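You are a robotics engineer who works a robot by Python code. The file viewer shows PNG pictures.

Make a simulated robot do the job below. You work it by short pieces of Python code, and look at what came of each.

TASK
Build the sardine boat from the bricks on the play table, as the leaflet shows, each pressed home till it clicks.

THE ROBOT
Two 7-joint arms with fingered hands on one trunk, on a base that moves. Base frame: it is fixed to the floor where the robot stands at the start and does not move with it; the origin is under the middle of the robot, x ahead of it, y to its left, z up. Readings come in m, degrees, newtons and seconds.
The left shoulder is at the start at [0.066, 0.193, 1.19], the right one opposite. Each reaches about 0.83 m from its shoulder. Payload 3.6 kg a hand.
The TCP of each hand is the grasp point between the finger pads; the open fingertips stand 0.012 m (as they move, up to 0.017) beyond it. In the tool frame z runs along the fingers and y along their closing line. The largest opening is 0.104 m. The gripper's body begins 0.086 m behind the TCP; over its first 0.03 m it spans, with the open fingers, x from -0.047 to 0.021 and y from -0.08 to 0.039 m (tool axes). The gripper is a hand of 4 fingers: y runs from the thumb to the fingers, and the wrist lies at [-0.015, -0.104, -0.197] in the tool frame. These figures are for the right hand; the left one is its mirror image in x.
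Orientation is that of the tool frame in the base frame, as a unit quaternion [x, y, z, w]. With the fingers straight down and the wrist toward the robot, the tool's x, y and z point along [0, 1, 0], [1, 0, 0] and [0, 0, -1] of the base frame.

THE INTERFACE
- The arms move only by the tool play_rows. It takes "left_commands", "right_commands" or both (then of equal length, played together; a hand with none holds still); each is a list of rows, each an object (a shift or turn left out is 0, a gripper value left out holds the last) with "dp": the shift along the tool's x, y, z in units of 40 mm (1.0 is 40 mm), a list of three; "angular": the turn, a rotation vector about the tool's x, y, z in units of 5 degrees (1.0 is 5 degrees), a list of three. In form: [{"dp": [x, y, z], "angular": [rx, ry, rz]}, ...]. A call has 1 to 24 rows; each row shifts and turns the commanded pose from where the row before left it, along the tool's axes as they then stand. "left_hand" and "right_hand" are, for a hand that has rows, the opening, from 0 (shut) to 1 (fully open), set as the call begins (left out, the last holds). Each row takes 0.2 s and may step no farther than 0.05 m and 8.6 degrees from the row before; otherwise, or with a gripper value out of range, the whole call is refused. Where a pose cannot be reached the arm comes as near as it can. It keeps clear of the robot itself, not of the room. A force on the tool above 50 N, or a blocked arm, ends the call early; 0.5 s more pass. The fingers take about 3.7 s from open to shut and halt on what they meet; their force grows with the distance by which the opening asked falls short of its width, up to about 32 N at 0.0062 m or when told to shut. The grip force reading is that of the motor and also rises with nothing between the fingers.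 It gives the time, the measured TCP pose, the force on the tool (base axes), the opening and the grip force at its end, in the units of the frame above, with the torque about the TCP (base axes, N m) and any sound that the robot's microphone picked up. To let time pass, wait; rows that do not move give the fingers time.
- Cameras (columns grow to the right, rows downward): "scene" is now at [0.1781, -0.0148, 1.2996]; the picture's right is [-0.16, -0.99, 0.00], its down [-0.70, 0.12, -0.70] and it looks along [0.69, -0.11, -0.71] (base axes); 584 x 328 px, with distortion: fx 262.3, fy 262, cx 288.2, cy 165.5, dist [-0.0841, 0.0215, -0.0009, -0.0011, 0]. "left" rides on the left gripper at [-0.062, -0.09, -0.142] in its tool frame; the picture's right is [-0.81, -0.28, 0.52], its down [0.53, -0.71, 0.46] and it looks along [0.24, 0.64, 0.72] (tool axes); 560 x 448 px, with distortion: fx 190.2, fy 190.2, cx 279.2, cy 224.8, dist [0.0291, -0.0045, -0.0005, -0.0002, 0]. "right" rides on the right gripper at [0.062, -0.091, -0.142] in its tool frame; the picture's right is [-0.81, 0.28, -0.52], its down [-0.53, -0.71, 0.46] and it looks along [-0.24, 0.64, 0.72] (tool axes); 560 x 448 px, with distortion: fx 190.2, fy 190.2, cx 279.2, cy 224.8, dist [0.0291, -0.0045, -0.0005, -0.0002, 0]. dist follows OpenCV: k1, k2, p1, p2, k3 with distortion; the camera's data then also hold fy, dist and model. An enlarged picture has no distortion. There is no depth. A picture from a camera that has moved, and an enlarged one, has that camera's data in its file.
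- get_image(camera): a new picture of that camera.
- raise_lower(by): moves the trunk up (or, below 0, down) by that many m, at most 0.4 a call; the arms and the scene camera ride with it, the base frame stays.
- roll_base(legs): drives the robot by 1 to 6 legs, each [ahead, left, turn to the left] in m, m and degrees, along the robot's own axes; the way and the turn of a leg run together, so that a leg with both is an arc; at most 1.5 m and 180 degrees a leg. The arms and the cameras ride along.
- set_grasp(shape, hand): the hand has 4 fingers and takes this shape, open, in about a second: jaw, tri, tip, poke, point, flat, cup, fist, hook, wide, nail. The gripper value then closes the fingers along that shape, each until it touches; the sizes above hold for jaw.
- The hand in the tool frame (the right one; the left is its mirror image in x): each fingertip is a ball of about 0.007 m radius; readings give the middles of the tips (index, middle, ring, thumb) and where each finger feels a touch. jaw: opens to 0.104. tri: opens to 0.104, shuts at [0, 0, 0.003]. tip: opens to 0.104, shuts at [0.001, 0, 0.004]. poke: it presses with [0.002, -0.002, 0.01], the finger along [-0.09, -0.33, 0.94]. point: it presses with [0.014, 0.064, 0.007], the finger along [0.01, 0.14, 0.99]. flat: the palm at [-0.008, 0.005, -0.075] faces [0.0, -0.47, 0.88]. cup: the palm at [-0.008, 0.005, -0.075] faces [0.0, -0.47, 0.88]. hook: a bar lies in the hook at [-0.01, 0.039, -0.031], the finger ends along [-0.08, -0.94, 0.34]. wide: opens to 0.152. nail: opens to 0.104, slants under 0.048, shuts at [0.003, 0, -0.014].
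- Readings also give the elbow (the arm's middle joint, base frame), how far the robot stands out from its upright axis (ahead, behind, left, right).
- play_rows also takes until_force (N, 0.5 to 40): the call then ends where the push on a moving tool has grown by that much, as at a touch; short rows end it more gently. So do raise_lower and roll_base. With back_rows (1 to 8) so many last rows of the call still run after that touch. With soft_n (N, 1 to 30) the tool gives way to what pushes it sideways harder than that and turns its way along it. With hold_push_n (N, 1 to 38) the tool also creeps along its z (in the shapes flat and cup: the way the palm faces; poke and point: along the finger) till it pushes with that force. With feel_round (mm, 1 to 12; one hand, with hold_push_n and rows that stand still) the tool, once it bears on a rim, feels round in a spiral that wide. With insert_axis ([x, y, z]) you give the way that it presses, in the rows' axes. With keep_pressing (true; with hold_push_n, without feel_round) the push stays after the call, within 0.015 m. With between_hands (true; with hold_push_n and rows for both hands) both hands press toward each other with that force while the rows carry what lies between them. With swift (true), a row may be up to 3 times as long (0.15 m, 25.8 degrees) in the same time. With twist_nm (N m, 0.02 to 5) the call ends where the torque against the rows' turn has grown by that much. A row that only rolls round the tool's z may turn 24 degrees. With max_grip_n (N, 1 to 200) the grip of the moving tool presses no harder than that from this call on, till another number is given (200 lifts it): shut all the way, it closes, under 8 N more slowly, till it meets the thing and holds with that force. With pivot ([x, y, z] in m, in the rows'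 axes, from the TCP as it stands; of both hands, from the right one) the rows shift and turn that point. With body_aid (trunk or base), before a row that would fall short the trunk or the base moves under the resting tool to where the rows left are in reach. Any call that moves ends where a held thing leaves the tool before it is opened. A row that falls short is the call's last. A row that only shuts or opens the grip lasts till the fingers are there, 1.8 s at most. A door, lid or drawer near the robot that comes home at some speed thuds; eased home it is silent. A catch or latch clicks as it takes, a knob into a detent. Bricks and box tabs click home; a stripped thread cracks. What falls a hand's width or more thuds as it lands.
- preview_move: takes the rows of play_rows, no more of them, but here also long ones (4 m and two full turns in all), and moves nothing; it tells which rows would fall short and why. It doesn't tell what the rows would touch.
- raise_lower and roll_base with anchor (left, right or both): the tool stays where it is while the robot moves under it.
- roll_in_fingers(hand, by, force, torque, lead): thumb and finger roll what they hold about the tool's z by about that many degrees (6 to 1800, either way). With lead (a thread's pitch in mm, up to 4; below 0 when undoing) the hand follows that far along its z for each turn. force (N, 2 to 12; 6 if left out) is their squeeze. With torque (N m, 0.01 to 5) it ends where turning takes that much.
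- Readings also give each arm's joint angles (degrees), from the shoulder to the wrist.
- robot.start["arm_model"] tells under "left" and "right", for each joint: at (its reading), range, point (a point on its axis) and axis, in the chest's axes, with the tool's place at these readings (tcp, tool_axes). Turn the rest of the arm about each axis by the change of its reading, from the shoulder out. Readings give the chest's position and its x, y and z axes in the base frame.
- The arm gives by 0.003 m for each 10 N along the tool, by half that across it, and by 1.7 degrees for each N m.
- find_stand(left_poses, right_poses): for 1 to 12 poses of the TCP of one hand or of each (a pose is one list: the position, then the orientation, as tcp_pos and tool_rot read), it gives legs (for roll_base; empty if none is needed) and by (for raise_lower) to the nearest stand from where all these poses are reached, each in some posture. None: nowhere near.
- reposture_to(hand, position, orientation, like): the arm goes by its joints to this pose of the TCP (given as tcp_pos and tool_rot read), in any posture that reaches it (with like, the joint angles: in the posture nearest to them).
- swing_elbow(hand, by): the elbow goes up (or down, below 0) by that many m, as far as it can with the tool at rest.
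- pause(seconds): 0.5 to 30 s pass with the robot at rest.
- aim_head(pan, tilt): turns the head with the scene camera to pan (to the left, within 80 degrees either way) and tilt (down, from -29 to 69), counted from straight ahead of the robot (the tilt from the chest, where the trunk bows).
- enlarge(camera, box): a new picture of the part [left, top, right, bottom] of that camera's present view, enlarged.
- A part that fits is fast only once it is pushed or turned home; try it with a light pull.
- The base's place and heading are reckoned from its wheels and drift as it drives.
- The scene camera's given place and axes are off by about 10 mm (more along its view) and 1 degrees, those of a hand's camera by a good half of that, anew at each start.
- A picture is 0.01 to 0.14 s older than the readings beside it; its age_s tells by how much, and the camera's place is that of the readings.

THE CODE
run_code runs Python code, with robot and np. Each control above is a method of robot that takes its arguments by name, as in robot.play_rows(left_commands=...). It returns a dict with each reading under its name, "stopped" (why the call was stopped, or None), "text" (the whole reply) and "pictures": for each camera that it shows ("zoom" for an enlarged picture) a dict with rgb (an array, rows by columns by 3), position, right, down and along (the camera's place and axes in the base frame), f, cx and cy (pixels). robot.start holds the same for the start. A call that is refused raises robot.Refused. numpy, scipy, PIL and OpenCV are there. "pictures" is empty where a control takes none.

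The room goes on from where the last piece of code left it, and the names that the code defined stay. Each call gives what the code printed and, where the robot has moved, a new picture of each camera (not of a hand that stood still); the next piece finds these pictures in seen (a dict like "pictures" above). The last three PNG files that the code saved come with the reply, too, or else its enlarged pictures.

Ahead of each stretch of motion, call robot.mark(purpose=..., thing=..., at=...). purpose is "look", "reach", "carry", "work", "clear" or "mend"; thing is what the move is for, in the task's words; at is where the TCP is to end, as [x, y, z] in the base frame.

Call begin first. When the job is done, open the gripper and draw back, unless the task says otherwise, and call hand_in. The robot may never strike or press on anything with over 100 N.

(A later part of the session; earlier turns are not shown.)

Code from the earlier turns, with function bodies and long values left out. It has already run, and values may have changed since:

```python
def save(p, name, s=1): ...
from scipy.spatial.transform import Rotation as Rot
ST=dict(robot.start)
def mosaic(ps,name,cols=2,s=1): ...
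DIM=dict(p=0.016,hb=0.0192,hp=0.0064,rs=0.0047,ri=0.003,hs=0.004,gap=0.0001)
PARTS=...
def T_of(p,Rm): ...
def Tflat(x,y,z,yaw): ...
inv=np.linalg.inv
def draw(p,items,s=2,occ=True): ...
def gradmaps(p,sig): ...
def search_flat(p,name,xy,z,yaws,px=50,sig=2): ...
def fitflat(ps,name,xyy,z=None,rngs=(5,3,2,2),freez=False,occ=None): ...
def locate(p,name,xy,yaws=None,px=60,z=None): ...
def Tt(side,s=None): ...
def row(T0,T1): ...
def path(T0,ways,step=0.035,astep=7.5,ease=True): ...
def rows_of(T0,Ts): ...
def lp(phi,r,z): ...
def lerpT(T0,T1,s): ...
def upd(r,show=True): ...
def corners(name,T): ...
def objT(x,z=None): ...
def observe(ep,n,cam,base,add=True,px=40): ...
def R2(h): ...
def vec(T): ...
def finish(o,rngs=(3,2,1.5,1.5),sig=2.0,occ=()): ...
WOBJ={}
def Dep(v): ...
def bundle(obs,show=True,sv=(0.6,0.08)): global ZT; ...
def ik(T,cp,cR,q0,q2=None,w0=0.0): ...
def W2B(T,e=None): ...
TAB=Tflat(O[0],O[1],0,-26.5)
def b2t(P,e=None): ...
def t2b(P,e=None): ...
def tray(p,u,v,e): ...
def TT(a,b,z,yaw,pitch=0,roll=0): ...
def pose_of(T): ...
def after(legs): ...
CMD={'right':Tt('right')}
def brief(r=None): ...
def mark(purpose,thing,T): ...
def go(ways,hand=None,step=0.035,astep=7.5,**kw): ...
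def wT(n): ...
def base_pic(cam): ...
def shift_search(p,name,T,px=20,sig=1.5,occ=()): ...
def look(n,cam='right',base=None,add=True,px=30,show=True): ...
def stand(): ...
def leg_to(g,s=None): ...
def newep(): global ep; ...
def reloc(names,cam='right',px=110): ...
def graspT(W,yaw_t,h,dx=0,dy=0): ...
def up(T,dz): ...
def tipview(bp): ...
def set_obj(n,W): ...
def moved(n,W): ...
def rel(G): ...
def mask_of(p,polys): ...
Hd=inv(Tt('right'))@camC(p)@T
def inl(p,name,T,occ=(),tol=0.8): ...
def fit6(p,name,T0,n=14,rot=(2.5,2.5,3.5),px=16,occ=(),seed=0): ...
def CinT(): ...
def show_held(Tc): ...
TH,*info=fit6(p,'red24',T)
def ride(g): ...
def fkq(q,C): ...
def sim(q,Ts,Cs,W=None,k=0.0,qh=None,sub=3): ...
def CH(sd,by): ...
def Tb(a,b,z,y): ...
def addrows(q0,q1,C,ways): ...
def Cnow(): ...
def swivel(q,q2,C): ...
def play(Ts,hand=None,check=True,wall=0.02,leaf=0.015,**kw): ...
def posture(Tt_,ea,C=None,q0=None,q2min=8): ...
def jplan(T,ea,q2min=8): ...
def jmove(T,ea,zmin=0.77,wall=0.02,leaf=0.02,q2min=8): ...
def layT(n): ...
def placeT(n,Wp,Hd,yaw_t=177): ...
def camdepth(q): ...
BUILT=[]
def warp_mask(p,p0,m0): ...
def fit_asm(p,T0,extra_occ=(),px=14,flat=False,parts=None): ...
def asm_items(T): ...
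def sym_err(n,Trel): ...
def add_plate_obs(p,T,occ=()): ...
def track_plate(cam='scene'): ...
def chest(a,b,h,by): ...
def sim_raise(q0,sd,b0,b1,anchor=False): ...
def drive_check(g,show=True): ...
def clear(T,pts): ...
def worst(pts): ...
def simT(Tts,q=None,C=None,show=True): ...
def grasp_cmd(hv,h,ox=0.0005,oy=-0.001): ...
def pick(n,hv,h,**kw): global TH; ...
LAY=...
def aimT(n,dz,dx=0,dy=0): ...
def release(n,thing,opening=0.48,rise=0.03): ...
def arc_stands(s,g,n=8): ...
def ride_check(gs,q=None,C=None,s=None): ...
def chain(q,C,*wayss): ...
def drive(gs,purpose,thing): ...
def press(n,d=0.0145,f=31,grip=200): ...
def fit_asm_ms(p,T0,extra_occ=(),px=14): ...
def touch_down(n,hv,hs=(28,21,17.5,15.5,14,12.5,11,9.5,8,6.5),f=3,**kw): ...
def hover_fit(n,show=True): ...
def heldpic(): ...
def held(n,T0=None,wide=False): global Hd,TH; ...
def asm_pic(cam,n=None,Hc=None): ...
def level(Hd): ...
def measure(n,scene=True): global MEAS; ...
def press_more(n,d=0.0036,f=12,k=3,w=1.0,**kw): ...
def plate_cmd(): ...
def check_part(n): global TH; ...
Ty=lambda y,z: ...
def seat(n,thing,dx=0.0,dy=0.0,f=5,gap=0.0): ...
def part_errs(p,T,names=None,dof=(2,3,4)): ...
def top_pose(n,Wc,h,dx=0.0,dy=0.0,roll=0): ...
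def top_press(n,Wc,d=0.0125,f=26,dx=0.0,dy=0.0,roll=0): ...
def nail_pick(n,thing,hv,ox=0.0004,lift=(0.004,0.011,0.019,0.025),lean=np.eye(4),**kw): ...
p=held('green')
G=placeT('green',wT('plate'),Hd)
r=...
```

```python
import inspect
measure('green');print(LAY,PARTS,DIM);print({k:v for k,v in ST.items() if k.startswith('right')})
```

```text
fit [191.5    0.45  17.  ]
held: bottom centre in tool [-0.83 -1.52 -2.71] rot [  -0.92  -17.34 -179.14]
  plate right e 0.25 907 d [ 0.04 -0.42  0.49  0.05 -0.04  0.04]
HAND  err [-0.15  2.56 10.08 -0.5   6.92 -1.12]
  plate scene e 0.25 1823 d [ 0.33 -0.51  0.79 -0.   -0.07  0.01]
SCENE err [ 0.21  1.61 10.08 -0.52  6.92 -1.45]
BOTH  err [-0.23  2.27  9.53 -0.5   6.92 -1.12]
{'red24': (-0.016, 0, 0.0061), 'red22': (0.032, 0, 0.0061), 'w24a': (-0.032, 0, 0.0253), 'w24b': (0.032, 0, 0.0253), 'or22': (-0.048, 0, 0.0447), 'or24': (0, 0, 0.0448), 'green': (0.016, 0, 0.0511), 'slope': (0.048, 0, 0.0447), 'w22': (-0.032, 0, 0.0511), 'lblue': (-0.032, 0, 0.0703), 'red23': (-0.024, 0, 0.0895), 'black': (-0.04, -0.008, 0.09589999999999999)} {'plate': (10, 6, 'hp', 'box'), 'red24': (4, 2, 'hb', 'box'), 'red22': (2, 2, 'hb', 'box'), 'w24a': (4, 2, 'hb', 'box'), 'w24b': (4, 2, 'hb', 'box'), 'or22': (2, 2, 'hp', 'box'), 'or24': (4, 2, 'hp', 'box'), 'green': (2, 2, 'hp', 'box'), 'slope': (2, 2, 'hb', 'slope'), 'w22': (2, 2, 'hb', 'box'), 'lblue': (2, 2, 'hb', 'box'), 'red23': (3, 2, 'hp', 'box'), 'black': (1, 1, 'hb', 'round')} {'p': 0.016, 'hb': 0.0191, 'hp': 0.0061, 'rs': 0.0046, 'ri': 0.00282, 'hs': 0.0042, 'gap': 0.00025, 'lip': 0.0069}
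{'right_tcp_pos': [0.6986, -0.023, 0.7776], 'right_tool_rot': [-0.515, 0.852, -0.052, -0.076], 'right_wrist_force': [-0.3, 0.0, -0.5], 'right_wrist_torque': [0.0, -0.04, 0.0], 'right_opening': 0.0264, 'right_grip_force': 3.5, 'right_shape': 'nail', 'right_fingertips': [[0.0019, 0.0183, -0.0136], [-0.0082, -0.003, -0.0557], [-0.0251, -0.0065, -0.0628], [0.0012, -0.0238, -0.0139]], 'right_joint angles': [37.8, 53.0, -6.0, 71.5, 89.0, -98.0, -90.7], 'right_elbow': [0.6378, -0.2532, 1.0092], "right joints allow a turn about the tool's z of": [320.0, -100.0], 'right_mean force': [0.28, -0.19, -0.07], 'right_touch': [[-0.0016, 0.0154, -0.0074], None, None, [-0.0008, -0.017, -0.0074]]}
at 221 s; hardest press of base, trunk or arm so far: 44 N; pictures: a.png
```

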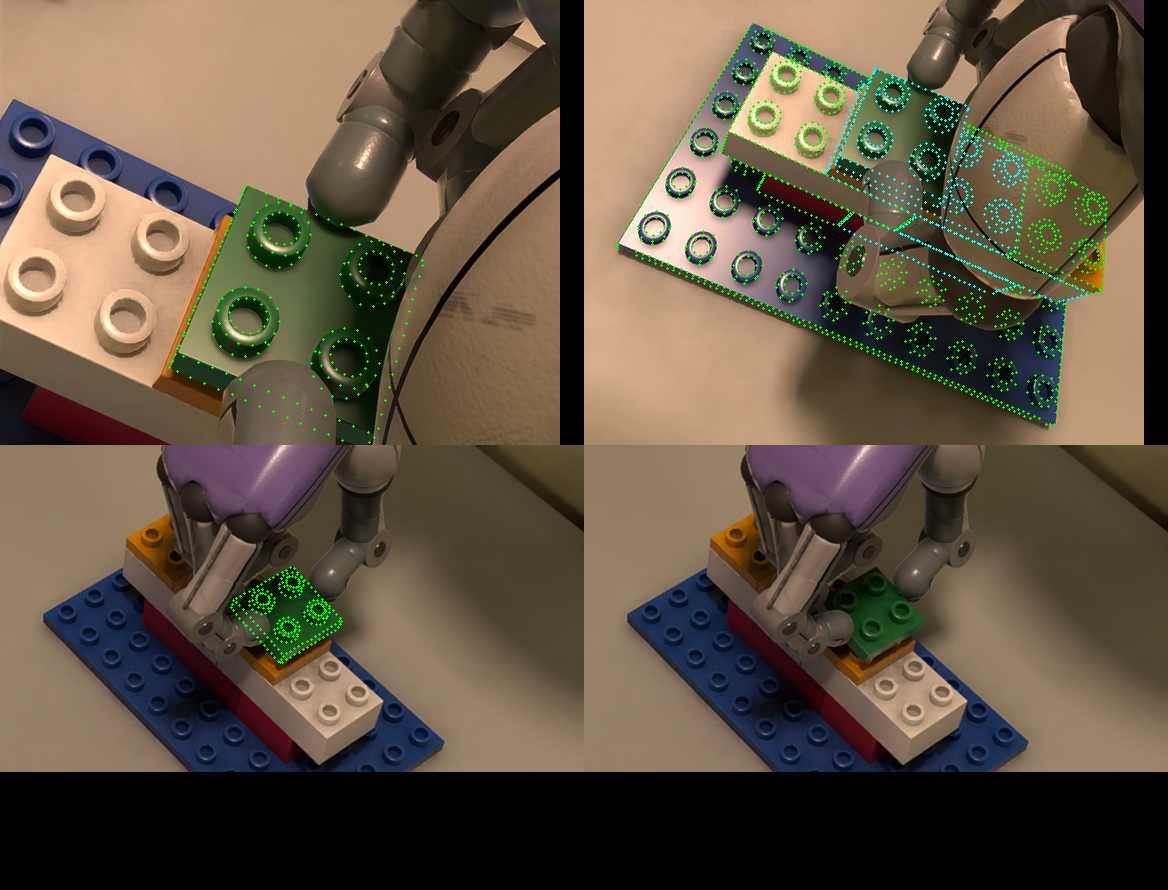

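```python
def aimR(n,dz,dx=0,dy=0,ry=0):
    A=aimT(n,dz,dx,dy);Trel=MEAS['Trel']
    ax=Trel[1,:3]   # plate y axis in part frame
    return A@Hd@T_of([0,0,0],Rot.from_rotvec(np.radians(ry)*ax).as_matrix())@inv(Hd)
n='green'
Ts=[aimR(n,z*1e-3,-0.0001,0,ry) for z,ry in ((8.3,5),(6.6,3.5),(5.5,3.5),(4.4,3.5),(3.2,3.5),(2.0,3.5),(0.8,3.5))]
for T in Ts: print(vec(inv(CMD['right'])@T).round(2))
simT([inv(W2B(TAB))@T for T in Ts])
mark('work','green 2x2 plate',aimR(n,0,0,0,3.5))
r=play(Ts,until_force=3,check=False);measure(n)
```

```text
[ 0.03  2.23  1.2   0.65  1.91 -1.06]
[-0.2   2.25  2.85  0.67  3.41 -1.06]
[-0.4   2.25  3.93  0.67  3.41 -1.06]
[-0.6   2.26  5.01  0.67  3.41 -1.06]
[-0.82  2.27  6.19  0.67  3.41 -1.06]
[-1.03  2.28  7.37  0.67  3.41 -1.06]
[-1.25  2.29  8.55  0.67  3.41 -1.06]
  sim: wall 0.061 bulb (worst 0.038) leaf 0.120 knuck table 0.180 err 0.000 elbow [ 0.449 -0.094  1.008] q [  42.   51.  -10.   67.   87. -101.  -91.] min q2,q4,q6 [  51.   67. -101.]
t 223.1 tcp_t [0.4007 0.1209 0.7714] yaw_t -177.6 elbow_t [ 0.452 -0.094  1.006] q [42.3, 51.5, -9.7, 67.1, 87.0, -100.9, -91.0]
  F [0.5, -0.1, 0.2] M [-0.03, -0.04, -0.01] open 0.0266 grip 3.0 tips [[0.0019, 0.0183, -0.0136], [-0.0081, -0.003, -0.054], [-0.025, -0.0049, -0.0616], [0.0019, -0.0228, -0.0151]]
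  > right_touch: [[-0.0003, 0.0142, -0.0097], -, -, [-0.0006, -0.0176, -0.0068]]
  > hardest press of base, trunk or arm so far: 44 N
  > stops so far: 2
  > stopped in row 7 (right hand): the force on the tool changed by as much as was asked; the commanded pose now lies on the row's line, as far along as the tool got
  fit [173.27   0.51  18.  ]
held: bottom centre in tool [-0.2  -1.88 -3.41] rot [  -0.62  -12.8  -179.29]
  plate right e 0.25 934 d [ 0.73  0.05  0.92  0.13 -0.04  0.18]
HAND  err [ 0.23  0.88  4.53  0.31 -1.1   0.26]
  plate scene e 0.25 1830 d [ 0.84 -0.26  0.77 -0.02 -0.07  0.1 ]
SCENE err [ 0.74 -0.71  4.53  0.32 -1.1  -0.33]
BOTH  err [ 0.1   0.39  3.6   0.31 -1.1   0.26]
at 223 s; hardest press of base, trunk or arm so far: 44 N; pictures: scene, right, a.png
```

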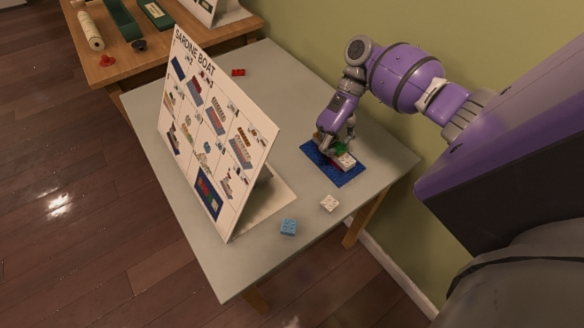

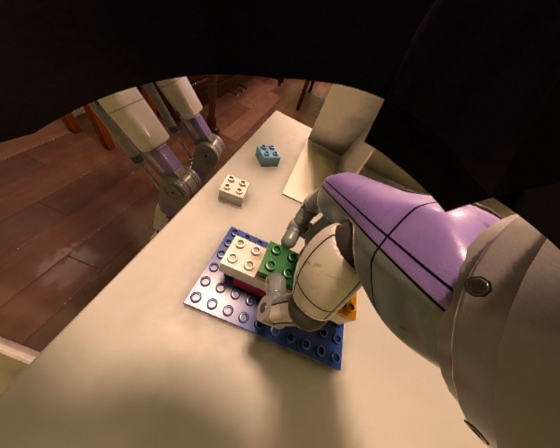

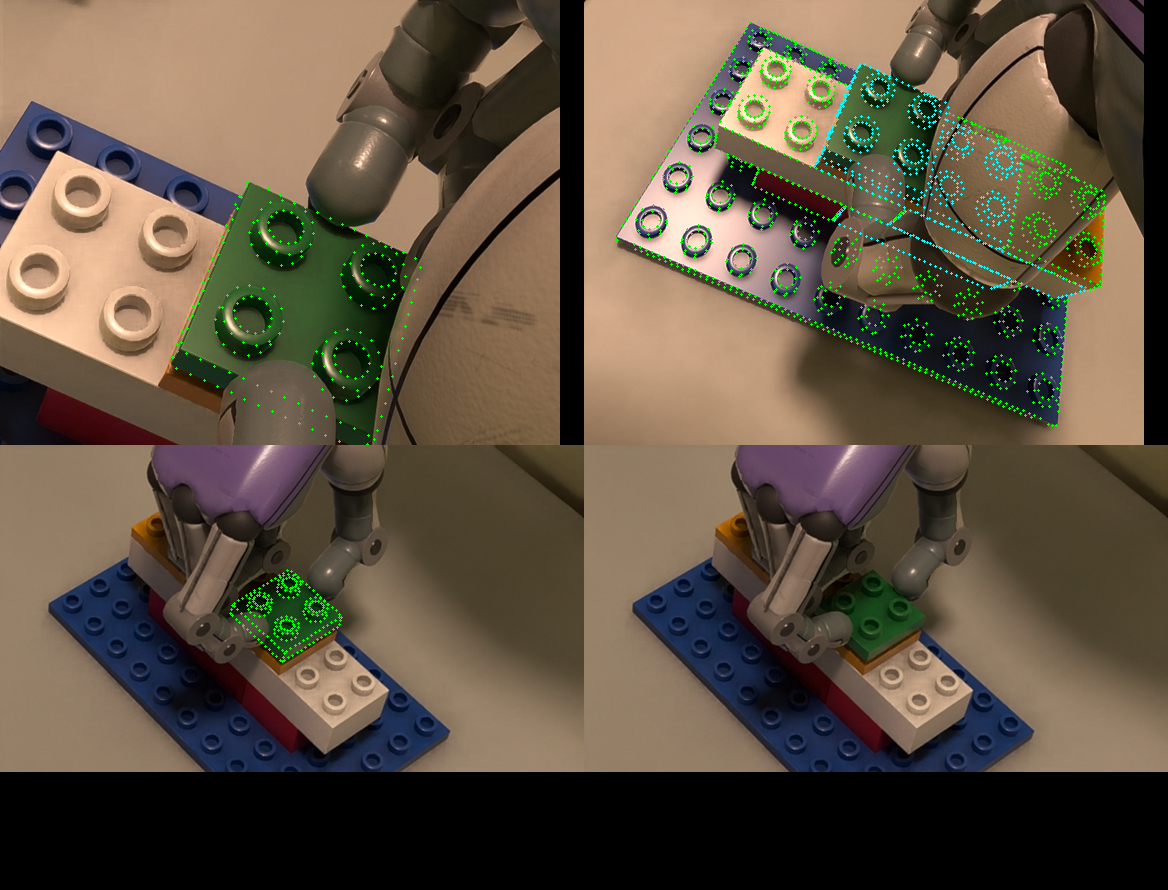

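```python
Wc=MEAS['Wcmd'].copy();print(vec(inv(wT('plate'))@Wc).round(2))
Wc=Tflat(*Wc[:3,3],np.degrees(np.arctan2(Wc[1,0],Wc[0,0])))
G=top_pose('green',Wc,0.008);print(vec(inv(CMD['right'])@G).round(1),(G[:3,3]-CMD['right'][:3,3])*1e3)
mark('clear','green 2x2 plate',G)
r=play([CMD['right']],hand=0.36,check=False)
dz=G[2,3]-CMD['right'][2,3]
r=play([up(CMD['right'],dz*0.4),lerpT(up(CMD['right'],dz),G,0.35)],check=False)
mark('work','green 2x2 plate',top_pose('green',Wc,0))
r=play([lerpT(CMD['right'],G,(i+1)/5) for i in range(5)],hand=0.0,max_grip_n=10,check=False)
check_part('green');BUILT.remove('green')
```

```text
[ 1.   -0.31  0.45  0.13 -0.13  0.21]
[ -0.6  -2.8 -12.3  -1.2 -14.    1. ] [ 3.9467  2.0815 11.8276]
t 224.4 tcp_t [0.4007 0.1209 0.7712] yaw_t -177.7 elbow_t [ 0.452 -0.094  1.006] q [42.3, 51.5, -9.7, 67.1, 87.0, -100.8, -91.0]
  F [-0.2, 0.3, 0.5] M [0.0, 0.02, -0.02] open 0.0364 grip 0.2 tips [[0.0025, 0.0245, -0.014], [-0.0078, -0.0037, -0.0476], [-0.0243, -0.0061, -0.0562], [0.0018, -0.0277, -0.0141]]
  > right_mean force: [0.1, -0.17, 0.57]
  > hardest press of base, trunk or arm so far: 44 N
  > stops so far: 2
t 225.3 tcp_t [0.3989 0.1232 0.7831] yaw_t -178.0 elbow_t [ 0.46  -0.113  1.013] q [36.6, 53.7, -5.0, 73.9, 89.3, -97.5, -90.7]
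  F [-0.2, 0.4, -0.6] M [0.05, 0.01, 0.0] open 0.0364 grip 0.1 tips [[0.0025, 0.0245, -0.014], [-0.0081, -0.0026, -0.0465], [-0.0243, -0.0061, -0.0562], [0.0008, -0.0267, -0.016]]
  > hardest press of base, trunk or arm so far: 44 N
  > stops so far: 2
t 226.8 tcp_t [0.4014 0.1265 0.7827] yaw_t -178.8 elbow_t [ 0.471 -0.145  1.007] q [26.9, 54.5, 3.0, 80.6, 91.4, -90.3, -94.5]
  F [0.0, 0.6, 0.1] M [-0.01, 0.03, 0.01] open 0.003 grip 0.1 tips [[0.0035, 0.0053, -0.0128], [-0.0081, -0.0026, -0.0465], [-0.0243, -0.0061, -0.0562], [0.003, -0.0114, -0.0153]]
  > hardest press of base, trunk or arm so far: 44 N
  > stops so far: 2
  fit [172.81   0.31  17.  ]
held: bottom centre in tool [2.42 0.65 9.44] rot [ 0.71 -0.16  0.27]
  plate right e 0.25 1002 d [ 1.12  1.14  0.19  0.09 -0.11  0.11]
HAND  err [ 0.07  0.55  3.95  0.54  0.33 -0.24]
  plate scene e 0.25 1861 d [ 0.81 -0.28  0.77  0.02 -0.06  0.11]
SCENE err [ 0.2  -0.23  3.95  0.54  0.33 -0.17]
BOTH  err [-0.08  0.31  3.51  0.54  0.33 -0.24]
at 227 s; hardest press of base, trunk or arm so far: 44 N; pictures: scene, right, a.png
```

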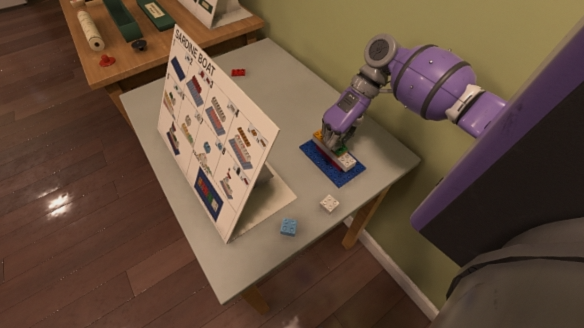

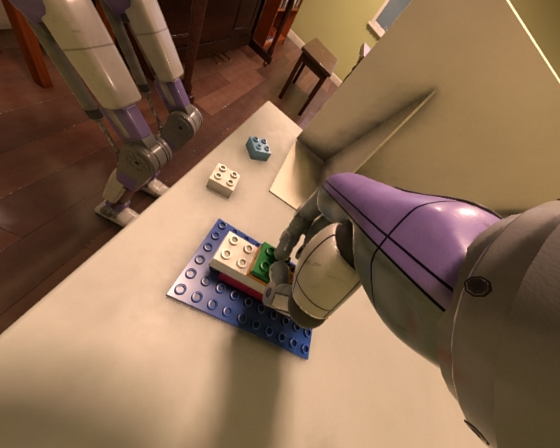

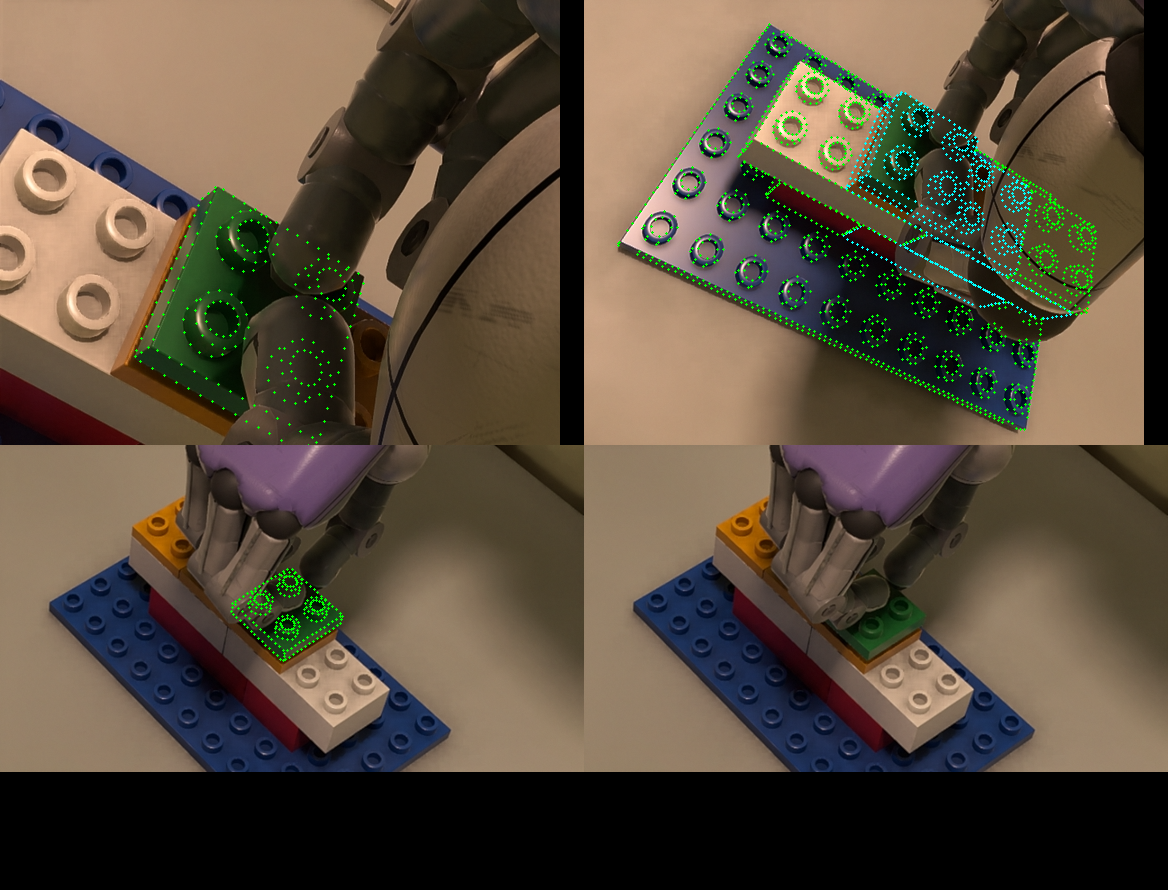

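```python
Wc=MEAS['Wcmd'].copy();Wc=Tflat(*Wc[:3,3],np.degrees(np.arctan2(Wc[1,0],Wc[0,0])))
r=top_press('green',Wc);check_part('green')
```

```text
t 229.3 tcp_t [0.3989 0.1261 0.773 ] yaw_t -178.8 elbow_t [ 0.467 -0.14   1.005] q [27.6, 53.3, 2.0, 78.9, 90.6, -89.5, -95.9]
  F [-0.4, -2.9, 22.7] M [-0.13, 0.2, 0.03] open 0.0002 grip 10.6 tips [[0.006, 0.0018, -0.0156], [-0.0082, -0.0021, -0.0574], [-0.0246, -0.0039, -0.0659], [0.0021, -0.0078, -0.0166]]
  > right_touch: [[0.0071, 0.0006, -0.0112], -, -, -]
  > heard: click
  > hardest press of base, trunk or arm so far: 44 N
  > stops so far: 2
  fit [167.64   0.27  16.  ]
held: bottom centre in tool [ 2.35 -1.7   2.7 ] rot [ 1.05 -0.73  0.01]
  plate right e 0.25 982 d [ 1.54 -0.15  0.74  0.07 -0.18  0.17]
HAND  err [-0.14  0.16  0.14  0.56  1.06 -0.09]
  plate scene e 0.25 1864 d [ 0.8  -0.28  0.85  0.02 -0.04  0.12]
SCENE err [-0.17 -0.05  0.14  0.56  1.06  0.25]
BOTH  err [-0.2   0.09  0.03  0.56  1.06 -0.09]
at 229 s; hardest press of base, trunk or arm so far: 44 N; pictures: scene, right, a.png
```

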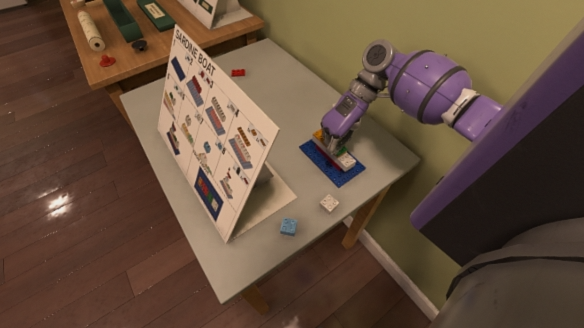

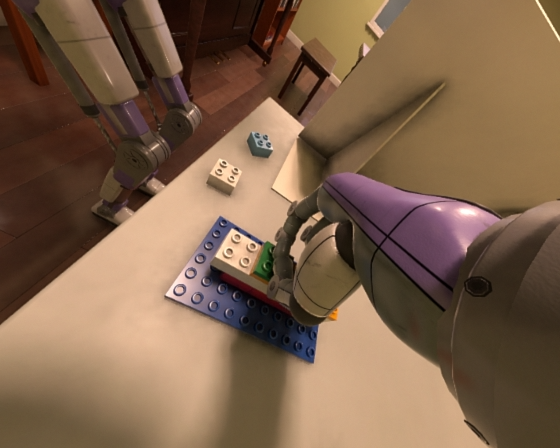

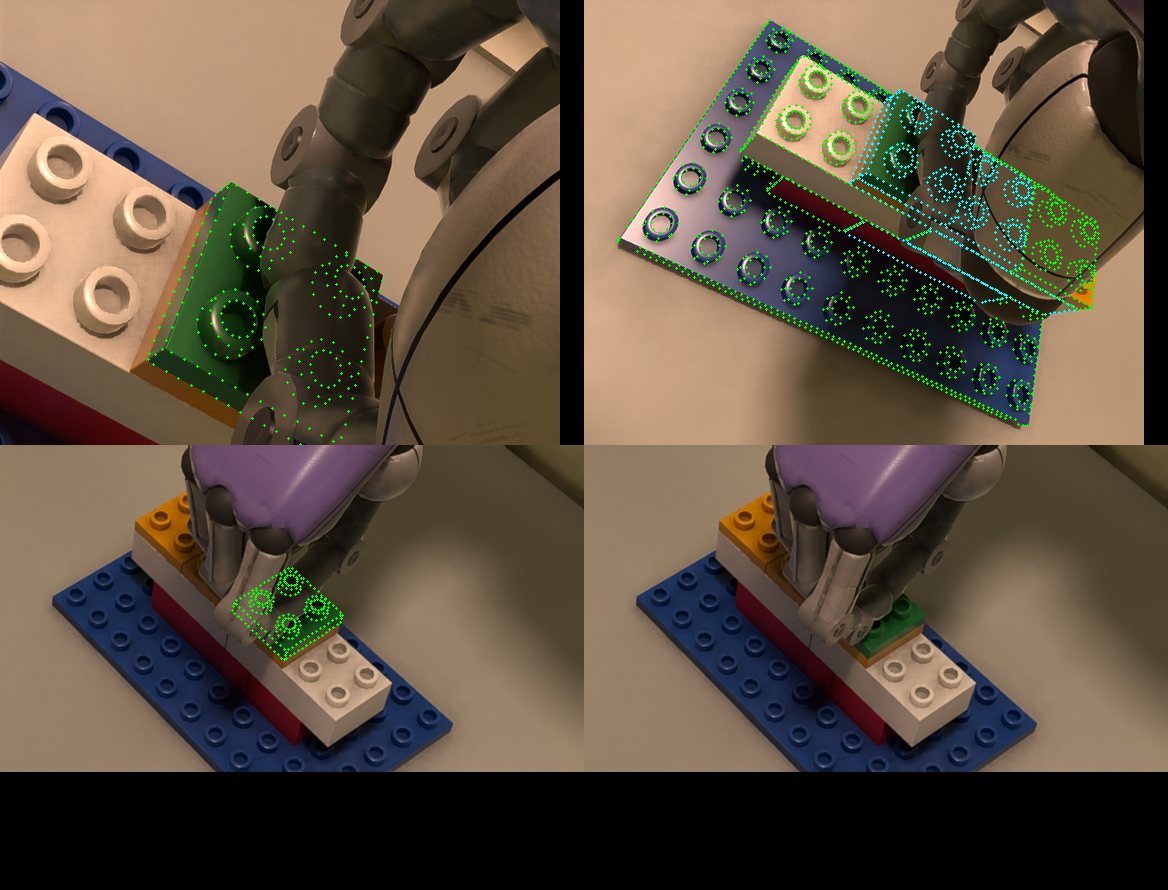

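```python
print(BUILT, WOBJ)
import os,glob
print(sorted(glob.glob('*.png')),os.getcwd())
z=robot.enlarge(camera='scene',box=[150,20,290,250])['pictures']['zoom']['rgb'];print(z.shape)
q=ST['right_joint angles'];C=Cnow()
tb=lambda T:inv(W2B(TAB))@T
G=graspT(wT('slope'),54,0.016);print(tb(G)[:3,3],np.degrees(np.arctan2(tb(G)[1,1],tb(G)[0,1])))
cur=tb(CMD['right'])
q1=chain(q,C,[up(cur,0.035)],[Tb(0.46,0.21,0.79,115),tb(up(G,0.03))],[tb(G)],[tb(up(G,0.03))],[Tb(0.46,0.19,0.80,115),Tb(0.40,0.092,0.80,181)],[Tb(0.40,0.092,0.775,181)])
```

```text
['red24', 'red22', 'w24a', 'w24b', 'or24', 'or22', 'green'] {'green': array([ 0.3439,  0.0698, 50.8819]), 'lblue': array([ 0.4768,  0.0063, 16.1893]), 'plate': array([   0.7025,    0.0003, -115.4136]), 'red22': array([ 0.8184, -0.0859, 26.3707]), 'red24': array([ 1.0488,  0.382 , 89.3762]), 'slope': array([  0.8728,   0.0507, 117.3567]), 'w22': array([ 0.5689, -0.0498, 72.0088]), 'w24a': array([  0.9038,   0.2006, 135.317 ]), 'black': array([ 0.7173,  0.2297, -1.2941]), 'or22': array([ 0.7947,  0.4343, 51.9709]), 'or24': array([0.7732, 0.1769, 6.617 ]), 'red23': array([  0.8917,   0.4298, 121.9808]), 'w24b': array([ 0.8769,  0.3212, 64.5851]), 'red24_13': array([ 0.9822,  0.3772, 85.2759]), 'plate_14': array([   0.7013,   -0.0004, -119.5394])}
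['a.png', 'b.png', 'c.png'] /workdir/runs/start0
(327, 584, 3)
[0.5315 0.2602 0.7346] 53.85668548448701
  sim: wall 0.049 bulb (worst 0.021) leaf 0.135 knuck table 0.204 err 0.000 elbow [ 0.473 -0.145  1.014] q [ 27.  55.   4.  82.  92. -91. -93.] min q2,q4,q6 [ 55.  82. -91.]
  sim: wall 0.033 knuck (worst 0.011) leaf 0.136 knuck table 0.150 err 0.000 elbow [ 0.406 -0.112  0.956] q [ 37.  38.  13.  76.  17. -63.  27.] min q2,q4,q6 [ 38.  76. -90.]
  sim: wall 0.033 knuck (worst 0.046) leaf 0.177 bulb table 0.137 err 0.000 elbow [ 0.399 -0.11   0.951] q [ 37.  36.  12.  70.  16. -57.  27.] min q2,q4,q6 [ 36.  70. -57.]
  sim: wall 0.033 knuck (worst 0.040) leaf 0.176 bulb table 0.150 err 0.000 elbow [ 0.406 -0.112  0.956] q [ 37.  38.  13.  76.  17. -63.  27.] min q2,q4,q6 [ 38.  76. -63.]
  sim: wall 0.035 bulb (worst 0.006) leaf 0.147 knuck table 0.152 err 0.000 elbow [ 0.484 -0.179  1.023] q [ 15.  57.  11.  90.  95. -88. -91.] min q2,q4,q6 [ 39.  78. -88.]
  sim: wall 0.047 bulb (worst 0.017) leaf 0.142 knuck table 0.190 err 0.000 elbow [ 0.478 -0.176  1.013] q [ 16.  55.   8.  87.  93. -87. -94.] min q2,q4,q6 [ 55.  87. -87.]
at 229 s; hardest press of base, trunk or arm so far: 44 N; pictures: 815_zoom.png
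```

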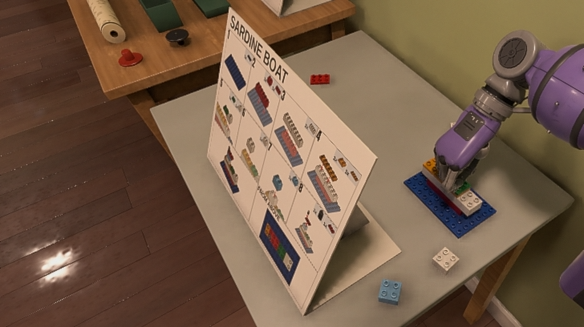

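View /workdir/runs/start0

```text
318M	/workdir/runs/start0
876K	/workdir/runs/start0/a.png
448K	/workdir/runs/start0/b.png
616K	/workdir/runs/start0/c.png
4.0K	/workdir/runs/start0/now.json
209M	/workdir/runs/start0/pics
4.0K	/workdir/runs/start0/pics/000_left.json
304K	/workdir/runs/start0/pics/000_left.png
4.0K	/workdir/runs/start0/pics/000_right.json
324K	/workdir/runs/start0/pics/000_right.png
4.0K	/workdir/runs/start0/pics/000_scene.json
244K	/workdir/runs/start0/pics/000_scene.png
4.0K	/workdir/runs/start0/pics/001_left.json
308K	/workdir/runs/start0/pics/001_left.png
4.0K	/workdir/runs/start0/pics/001_right.json
324K	/workdir/runs/start0/pics/001_right.png
4.0K	/workdir/runs/start0/pics/001_scene.json
244K	/workdir/runs/start0/pics/001_scene.png
4.0K	/workdir/runs/start0/pics/002_zoom.json
276K	/workdir/runs/start0/pics/002_zoom.png
4.0K	/workdir/runs/start0/pics/003_zoom.json
256K	/workdir/runs/start0/pics/003_zoom.png
4.0K	/workdir/runs/start0/pics/004_zoom.json
256K	/workdir/runs/start0/pics/004_zoom.png
4.0K	/workdir/runs/start0/pics/005_zoom.json
264K	/workdir/runs/start0/pics/005_zoom.png
4.0K	/workdir/runs/start0/pics/006_zoom.json
268K	/workdir/runs/start0/pics/006_zoom.png
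4.0K	/workdir/runs/start0/pics/007_zoom.json
252K	/workdir/runs/start0/pics/007_zoom.png
4.0K	/workdir/runs/start0/pics/008_zoom.json
252K	/workdir/runs/start0/pics/008_zoom.png
4.0K	/workdir/runs/start0/pics/009_zoom.json
320K	/workdir/runs/start0/pics/009_zoom.png
4.0K	/workdir/runs/start0/pics/010_zoom.json
316K	/workdir/runs/start0/pics/010_zoom.png
4.0K	/workdir/runs/start0/pics/011_zoom.json
296K	/workdir/runs/start0/pics/011_zoom.png
4.0K	/workdir/runs/start0/pics/012_zoom.json
328K	/workdir/runs/start0/pics/012_zoom.png
4.0K	/workdir/runs/start0/pics/013_zoom.json
312K	/workdir/runs/start0/pics/013_zoom.png
4.0K	/workdir/runs/start0/pics/018_left.json
304K	/workdir/runs/start0/pics/018_left.png
4.0K	/workdir/runs/start0/pics/018_right.json
332K	/workdir/runs/start0/pics/018_right.png
4.0K	/workdir/runs/start0/pics/018_scene.json
244K	/workdir/runs/start0/pics/018_scene.png
4.0K	/workdir/runs/start0/pics/037_left.json
312K	/workdir/runs/start0/pics/037_left.png
4.0K	/workdir/runs/start0/pics/037_right.json
324K	/workdir/runs/start0/pics/037_right.png
4.0K	/workdir/runs/start0/pics/037_scene.json
244K	/workdir/runs/start0/pics/037_scene.png
4.0K	/workdir/runs/start0/pics/040_zoom.json
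276K	/workdir/runs/start0/pics/040_zoom.png
4.0K	/workdir/runs/start0/pics/041_zoom.json
256K	/workdir/runs/start0/pics/041_zoom.png
4.0K	/workdir/runs/start0/pics/042_left.json
304K	/workdir/runs/start0/pics/042_left.png
4.0K	/workdir/runs/start0/pics/042_right.json
324K	/workdir/runs/start0/pics/042_right.png
4.0K	/workdir/runs/start0/pics/042_scene.json
244K	/workdir/runs/start0/pics/042_scene.png
4.0K	/workdir/runs/start0/pics/043_zoom.json
208K	/workdir/runs/start0/pics/043_zoom.png
4.0K	/workdir/runs/start0/pics/044_zoom.json
260K	/workdir/runs/start0/pics/044_zoom.png
4.0K	/workdir/runs/start0/pics/045_zoom.json
268K	/workdir/runs/start0/pics/045_zoom.png
4.0K	/workdir/runs/start0/pics/046_zoom.json
204K	/workdir/runs/start0/pics/046_zoom.png
4.0K	/workdir/runs/start0/pics/047_zoom.json
256K	/workdir/runs/start0/pics/047_zoom.png
4.0K	/workdir/runs/start0/pics/048_zoom.json
272K	/workdir/runs/start0/pics/048_zoom.png
4.0K	/workdir/runs/start0/pics/049_zoom.json
208K	/workdir/runs/start0/pics/049_zoom.png
4.0K	/workdir/runs/start0/pics/050_zoom.json
268K	/workdir/runs/start0/pics/050_zoom.png
4.0K	/workdir/runs/start0/pics/051_zoom.json
288K	/workdir/runs/start0/pics/051_zoom.png
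4.0K	/workdir/runs/start0/pics/052_zoom.json
204K	/workdir/runs/start0/pics/052_zoom.png
4.0K	/workdir/runs/start0/pics/053_zoom.json
264K	/workdir/runs/start0/pics/053_zoom.png
4.0K	/workdir/runs/start0/pics/054_zoom.json
284K	/workdir/runs/start0/pics/054_zoom.png
4.0K	/workdir/runs/start0/pics/055_zoom.json
228K	/workdir/runs/start0/pics/055_zoom.png
4.0K	/workdir/runs/start0/pics/056_zoom.json
300K	/workdir/runs/start0/pics/056_zoom.png
4.0K	/workdir/runs/start0/pics/057_zoom.json
316K	/workdir/runs/start0/pics/057_zoom.png
4.0K	/workdir/runs/start0/pics/058_zoom.json
220K	/workdir/runs/start0/pics/058_zoom.png
4.0K	/workdir/runs/start0/pics/059_zoom.json
292K	/workdir/runs/start0/pics/059_zoom.png
4.0K	/workdir/runs/start0/pics/060_zoom.json
204K	/workdir/runs/start0/pics/060_zoom.png
4.0K	/workdir/runs/start0/pics/061_zoom.json
284K	/workdir/runs/start0/pics/061_zoom.png
4.0K	/workdir/runs/start0/pics/062_zoom.json
204K	/workdir/runs/start0/pics/062_zoom.png
4.0K	/workdir/runs/start0/pics/063_zoom.json
284K	/workdir/runs/start0/pics/063_zoom.png
4.0K	/workdir/runs/start0/pics/064_right.json
320K	/workdir/runs/start0/pics/064_right.png
4.0K	/workdir/runs/start0/pics/085_left.json
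304K	/workdir/runs/start0/pics/085_left.png
4.0K	/workdir/runs/start0/pics/085_right.json
324K	/workdir/runs/start0/pics/085_right.png
4.0K	/workdir/runs/start0/pics/085_scene.json
244K	/workdir/runs/start0/pics/085_scene.png
4.0K	/workdir/runs/start0/pics/091_left.json
304K	/workdir/runs/start0/pics/091_left.png
4.0K	/workdir/runs/start0/pics/091_right.json
328K	/workdir/runs/start0/pics/091_right.png
4.0K	/workdir/runs/start0/pics/091_scene.json
244K	/workdir/runs/start0/pics/091_scene.png
4.0K	/workdir/runs/start0/pics/094_left.json
320K	/workdir/runs/start0/pics/094_left.png
4.0K	/workdir/runs/start0/pics/094_right.json
312K	/workdir/runs/start0/pics/094_right.png
4.0K	/workdir/runs/start0/pics/094_scene.json
240K	/workdir/runs/start0/pics/094_scene.png
4.0K	/workdir/runs/start0/pics/095_zoom.json
256K	/workdir/runs/start0/pics/095_zoom.png
4.0K	/workdir/runs/start0/pics/096_zoom.json
244K	/workdir/runs/start0/pics/096_zoom.png
4.0K	/workdir/runs/start0/pics/097_zoom.json
256K	/workdir/runs/start0/pics/097_zoom.png
4.0K	/workdir/runs/start0/pics/098_zoom.json
316K	/workdir/runs/start0/pics/098_zoom.png
4.0K	/workdir/runs/start0/pics/099_zoom.json
264K	/workdir/runs/start0/pics/099_zoom.png
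4.0K	/workdir/runs/start0/pics/100_zoom.json
280K	/workdir/runs/start0/pics/100_zoom.png
4.0K	/workdir/runs/start0/pics/101_zoom.json
268K	/workdir/runs/start0/pics/101_zoom.png
4.0K	/workdir/runs/start0/pics/102_zoom.json
268K	/workdir/runs/start0/pics/102_zoom.png
4.0K	/workdir/runs/start0/pics/104_left.json
320K	/workdir/runs/start0/pics/104_left.png
4.0K	/workdir/runs/start0/pics/104_right.json
304K	/workdir/runs/start0/pics/104_right.png
4.0K	/workdir/runs/start0/pics/104_scene.json
248K	/workdir/runs/start0/pics/104_scene.png
4.0K	/workdir/runs/start0/pics/105_zoom.json
276K	/workdir/runs/start0/pics/105_zoom.png
4.0K	/workdir/runs/start0/pics/106_zoom.json
264K	/workdir/runs/start0/pics/106_zoom.png
4.0K	/workdir/runs/start0/pics/107_zoom.json
296K	/workdir/runs/start0/pics/107_zoom.png
4.0K	/workdir/runs/start0/pics/108_zoom.json
288K	/workdir/runs/start0/pics/108_zoom.png
4.0K	/workdir/runs/start0/pics/109_zoom.json
284K	/workdir/runs/start0/pics/109_zoom.png
4.0K	/workdir/runs/start0/pics/110_zoom.json
260K	/workdir/runs/start0/pics/110_zoom.png
4.0K	/workdir/runs/start0/pics/111_zoom.json
260K	/workdir/runs/start0/pics/111_zoom.png
4.0K	/workdir/runs/start0/pics/112_zoom.json
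280K	/workdir/runs/start0/pics/112_zoom.png
4.0K	/workdir/runs/start0/pics/113_zoom.json
260K	/workdir/runs/start0/pics/113_zoom.png
4.0K	/workdir/runs/start0/pics/114_zoom.json
304K	/workdir/runs/start0/pics/114_zoom.png
4.0K	/workdir/runs/start0/pics/115_zoom.json
244K	/workdir/runs/start0/pics/115_zoom.png
4.0K	/workdir/runs/start0/pics/116_zoom.json
232K	/workdir/runs/start0/pics/116_zoom.png
4.0K	/workdir/runs/start0/pics/117_zoom.json
208K	/workdir/runs/start0/pics/117_zoom.png
4.0K	/workdir/runs/start0/pics/118_zoom.json
208K	/workdir/runs/start0/pics/118_zoom.png
4.0K	/workdir/runs/start0/pics/119_zoom.json
196K	/workdir/runs/start0/pics/119_zoom.png
4.0K	/workdir/runs/start0/pics/120_zoom.json
< truncated lines 180-1326 >
4.0K	/workdir/runs/start0/pics/726_zoom.json
236K	/workdir/runs/start0/pics/726_zoom.png
4.0K	/workdir/runs/start0/pics/727_scene.json
248K	/workdir/runs/start0/pics/727_scene.png
4.0K	/workdir/runs/start0/pics/728_zoom.json
216K	/workdir/runs/start0/pics/728_zoom.png
4.0K	/workdir/runs/start0/pics/731_right.json
316K	/workdir/runs/start0/pics/731_right.png
4.0K	/workdir/runs/start0/pics/732_zoom.json
344K	/workdir/runs/start0/pics/732_zoom.png
4.0K	/workdir/runs/start0/pics/733_left.json
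332K	/workdir/runs/start0/pics/733_left.png
4.0K	/workdir/runs/start0/pics/733_right.json
324K	/workdir/runs/start0/pics/733_right.png
4.0K	/workdir/runs/start0/pics/733_scene.json
256K	/workdir/runs/start0/pics/733_scene.png
4.0K	/workdir/runs/start0/pics/735_right.json
328K	/workdir/runs/start0/pics/735_right.png
4.0K	/workdir/runs/start0/pics/736_zoom.json
312K	/workdir/runs/start0/pics/736_zoom.png
4.0K	/workdir/runs/start0/pics/737_right.json
320K	/workdir/runs/start0/pics/737_right.png
4.0K	/workdir/runs/start0/pics/738_zoom.json
348K	/workdir/runs/start0/pics/738_zoom.png
4.0K	/workdir/runs/start0/pics/739_scene.json
252K	/workdir/runs/start0/pics/739_scene.png
4.0K	/workdir/runs/start0/pics/740_zoom.json
236K	/workdir/runs/start0/pics/740_zoom.png
4.0K	/workdir/runs/start0/pics/741_scene.json
252K	/workdir/runs/start0/pics/741_scene.png
4.0K	/workdir/runs/start0/pics/742_zoom.json
232K	/workdir/runs/start0/pics/742_zoom.png
4.0K	/workdir/runs/start0/pics/743_left.json
324K	/workdir/runs/start0/pics/743_left.png
4.0K	/workdir/runs/start0/pics/743_right.json
332K	/workdir/runs/start0/pics/743_right.png
4.0K	/workdir/runs/start0/pics/743_scene.json
252K	/workdir/runs/start0/pics/743_scene.png
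4.0K	/workdir/runs/start0/pics/748_scene.json
248K	/workdir/runs/start0/pics/748_scene.png
4.0K	/workdir/runs/start0/pics/749_zoom.json
236K	/workdir/runs/start0/pics/749_zoom.png
4.0K	/workdir/runs/start0/pics/750_right.json
336K	/workdir/runs/start0/pics/750_right.png
4.0K	/workdir/runs/start0/pics/751_zoom.json
272K	/workdir/runs/start0/pics/751_zoom.png
4.0K	/workdir/runs/start0/pics/752_left.json
328K	/workdir/runs/start0/pics/752_left.png
4.0K	/workdir/runs/start0/pics/752_right.json
332K	/workdir/runs/start0/pics/752_right.png
4.0K	/workdir/runs/start0/pics/752_scene.json
248K	/workdir/runs/start0/pics/752_scene.png
4.0K	/workdir/runs/start0/pics/755_right.json
324K	/workdir/runs/start0/pics/755_right.png
4.0K	/workdir/runs/start0/pics/756_zoom.json
276K	/workdir/runs/start0/pics/756_zoom.png
4.0K	/workdir/runs/start0/pics/758_zoom.json
276K	/workdir/runs/start0/pics/758_zoom.png
4.0K	/workdir/runs/start0/pics/760_zoom.json
276K	/workdir/runs/start0/pics/760_zoom.png
4.0K	/workdir/runs/start0/pics/761_scene.json
248K	/workdir/runs/start0/pics/761_scene.png
4.0K	/workdir/runs/start0/pics/762_zoom.json
220K	/workdir/runs/start0/pics/762_zoom.png
4.0K	/workdir/runs/start0/pics/763_left.json
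328K	/workdir/runs/start0/pics/763_left.png
4.0K	/workdir/runs/start0/pics/763_right.json
324K	/workdir/runs/start0/pics/763_right.png
4.0K	/workdir/runs/start0/pics/763_scene.json
248K	/workdir/runs/start0/pics/763_scene.png
4.0K	/workdir/runs/start0/pics/765_zoom.json
272K	/workdir/runs/start0/pics/765_zoom.png
4.0K	/workdir/runs/start0/pics/766_left.json
332K	/workdir/runs/start0/pics/766_left.png
4.0K	/workdir/runs/start0/pics/766_right.json
332K	/workdir/runs/start0/pics/766_right.png
4.0K	/workdir/runs/start0/pics/766_scene.json
248K	/workdir/runs/start0/pics/766_scene.png
4.0K	/workdir/runs/start0/pics/769_zoom.json
328K	/workdir/runs/start0/pics/769_zoom.png
4.0K	/workdir/runs/start0/pics/770_right.json
328K	/workdir/runs/start0/pics/770_right.png
4.0K	/workdir/runs/start0/pics/771_zoom.json
340K	/workdir/runs/start0/pics/771_zoom.png
4.0K	/workdir/runs/start0/pics/772_scene.json
252K	/workdir/runs/start0/pics/772_scene.png
4.0K	/workdir/runs/start0/pics/773_zoom.json
240K	/workdir/runs/start0/pics/773_zoom.png
4.0K	/workdir/runs/start0/pics/774_scene.json
252K	/workdir/runs/start0/pics/774_scene.png
4.0K	/workdir/runs/start0/pics/775_zoom.json
240K	/workdir/runs/start0/pics/775_zoom.png
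4.0K	/workdir/runs/start0/pics/776_left.json
332K	/workdir/runs/start0/pics/776_left.png
4.0K	/workdir/runs/start0/pics/776_right.json
332K	/workdir/runs/start0/pics/776_right.png
4.0K	/workdir/runs/start0/pics/776_scene.json
252K	/workdir/runs/start0/pics/776_scene.png
4.0K	/workdir/runs/start0/pics/777_zoom.json
324K	/workdir/runs/start0/pics/777_zoom.png
4.0K	/workdir/runs/start0/pics/778_right.json
332K	/workdir/runs/start0/pics/778_right.png
4.0K	/workdir/runs/start0/pics/779_zoom.json
336K	/workdir/runs/start0/pics/779_zoom.png
4.0K	/workdir/runs/start0/pics/780_scene.json
252K	/workdir/runs/start0/pics/780_scene.png
4.0K	/workdir/runs/start0/pics/781_zoom.json
240K	/workdir/runs/start0/pics/781_zoom.png
4.0K	/workdir/runs/start0/pics/782_scene.json
252K	/workdir/runs/start0/pics/782_scene.png
4.0K	/workdir/runs/start0/pics/783_zoom.json
240K	/workdir/runs/start0/pics/783_zoom.png
4.0K	/workdir/runs/start0/pics/785_zoom.json
320K	/workdir/runs/start0/pics/785_zoom.png
4.0K	/workdir/runs/start0/pics/786_right.json
308K	/workdir/runs/start0/pics/786_right.png
4.0K	/workdir/runs/start0/pics/787_zoom.json
336K	/workdir/runs/start0/pics/787_zoom.png
4.0K	/workdir/runs/start0/pics/788_scene.json
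252K	/workdir/runs/start0/pics/788_scene.png
4.0K	/workdir/runs/start0/pics/789_zoom.json
236K	/workdir/runs/start0/pics/789_zoom.png
4.0K	/workdir/runs/start0/pics/790_scene.json
252K	/workdir/runs/start0/pics/790_scene.png
4.0K	/workdir/runs/start0/pics/791_zoom.json
240K	/workdir/runs/start0/pics/791_zoom.png
4.0K	/workdir/runs/start0/pics/792_left.json
320K	/workdir/runs/start0/pics/792_left.png
4.0K	/workdir/runs/start0/pics/792_right.json
312K	/workdir/runs/start0/pics/792_right.png
4.0K	/workdir/runs/start0/pics/792_scene.json
252K	/workdir/runs/start0/pics/792_scene.png
4.0K	/workdir/runs/start0/pics/796_right.json
320K	/workdir/runs/start0/pics/796_right.png
4.0K	/workdir/runs/start0/pics/797_zoom.json
308K	/workdir/runs/start0/pics/797_zoom.png
4.0K	/workdir/runs/start0/pics/798_right.json
328K	/workdir/runs/start0/pics/798_right.png
4.0K	/workdir/runs/start0/pics/799_zoom.json
324K	/workdir/runs/start0/pics/799_zoom.png
4.0K	/workdir/runs/start0/pics/800_scene.json
252K	/workdir/runs/start0/pics/800_scene.png
4.0K	/workdir/runs/start0/pics/801_zoom.json
240K	/workdir/runs/start0/pics/801_zoom.png
4.0K	/workdir/runs/start0/pics/802_scene.json
252K	/workdir/runs/start0/pics/802_scene.png
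4.0K	/workdir/runs/start0/pics/803_zoom.json
240K	/workdir/runs/start0/pics/803_zoom.png
4.0K	/workdir/runs/start0/pics/804_left.json
328K	/workdir/runs/start0/pics/804_left.png
4.0K	/workdir/runs/start0/pics/804_right.json
324K	/workdir/runs/start0/pics/804_right.png
4.0K	/workdir/runs/start0/pics/804_scene.json
252K	/workdir/runs/start0/pics/804_scene.png
4.0K	/workdir/runs/start0/pics/806_right.json
324K	/workdir/runs/start0/pics/806_right.png
4.0K	/workdir/runs/start0/pics/807_zoom.json
316K	/workdir/runs/start0/pics/807_zoom.png
4.0K	/workdir/runs/start0/pics/808_right.json
324K	/workdir/runs/start0/pics/808_right.png
4.0K	/workdir/runs/start0/pics/809_zoom.json
328K	/workdir/runs/start0/pics/809_zoom.png
4.0K	/workdir/runs/start0/pics/810_scene.json
252K	/workdir/runs/start0/pics/810_scene.png
4.0K	/workdir/runs/start0/pics/811_zoom.json
236K	/workdir/runs/start0/pics/811_zoom.png
4.0K	/workdir/runs/start0/pics/812_scene.json
252K	/workdir/runs/start0/pics/812_scene.png
4.0K	/workdir/runs/start0/pics/813_zoom.json
236K	/workdir/runs/start0/pics/813_zoom.png
4.0K	/workdir/runs/start0/pics/814_left.json
324K	/workdir/runs/start0/pics/814_left.png
4.0K	/workdir/runs/start0/pics/814_right.json
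320K	/workdir/runs/start0/pics/814_right.png
4.0K	/workdir/runs/start0/pics/814_scene.json
252K	/workdir/runs/start0/pics/814_scene.png
4.0K	/workdir/runs/start0/pics/815_zoom.json
272K	/workdir/runs/start0/pics/815_zoom.png
0	/workdir/runs/start0/printed.txt
```

```python
import cv2
from PIL import Image
ims=[np.array(Image.open('pics/%03d_zoom.png'%i).convert('RGB')) for i in range(105,115)]
mosaic(ims[:6],'a.png',2);mosaic(ims[6:],'b.png',2)
```

```text
at 229 s; hardest press of base, trunk or arm so far: 44 N; pictures: a.png, b.png
```

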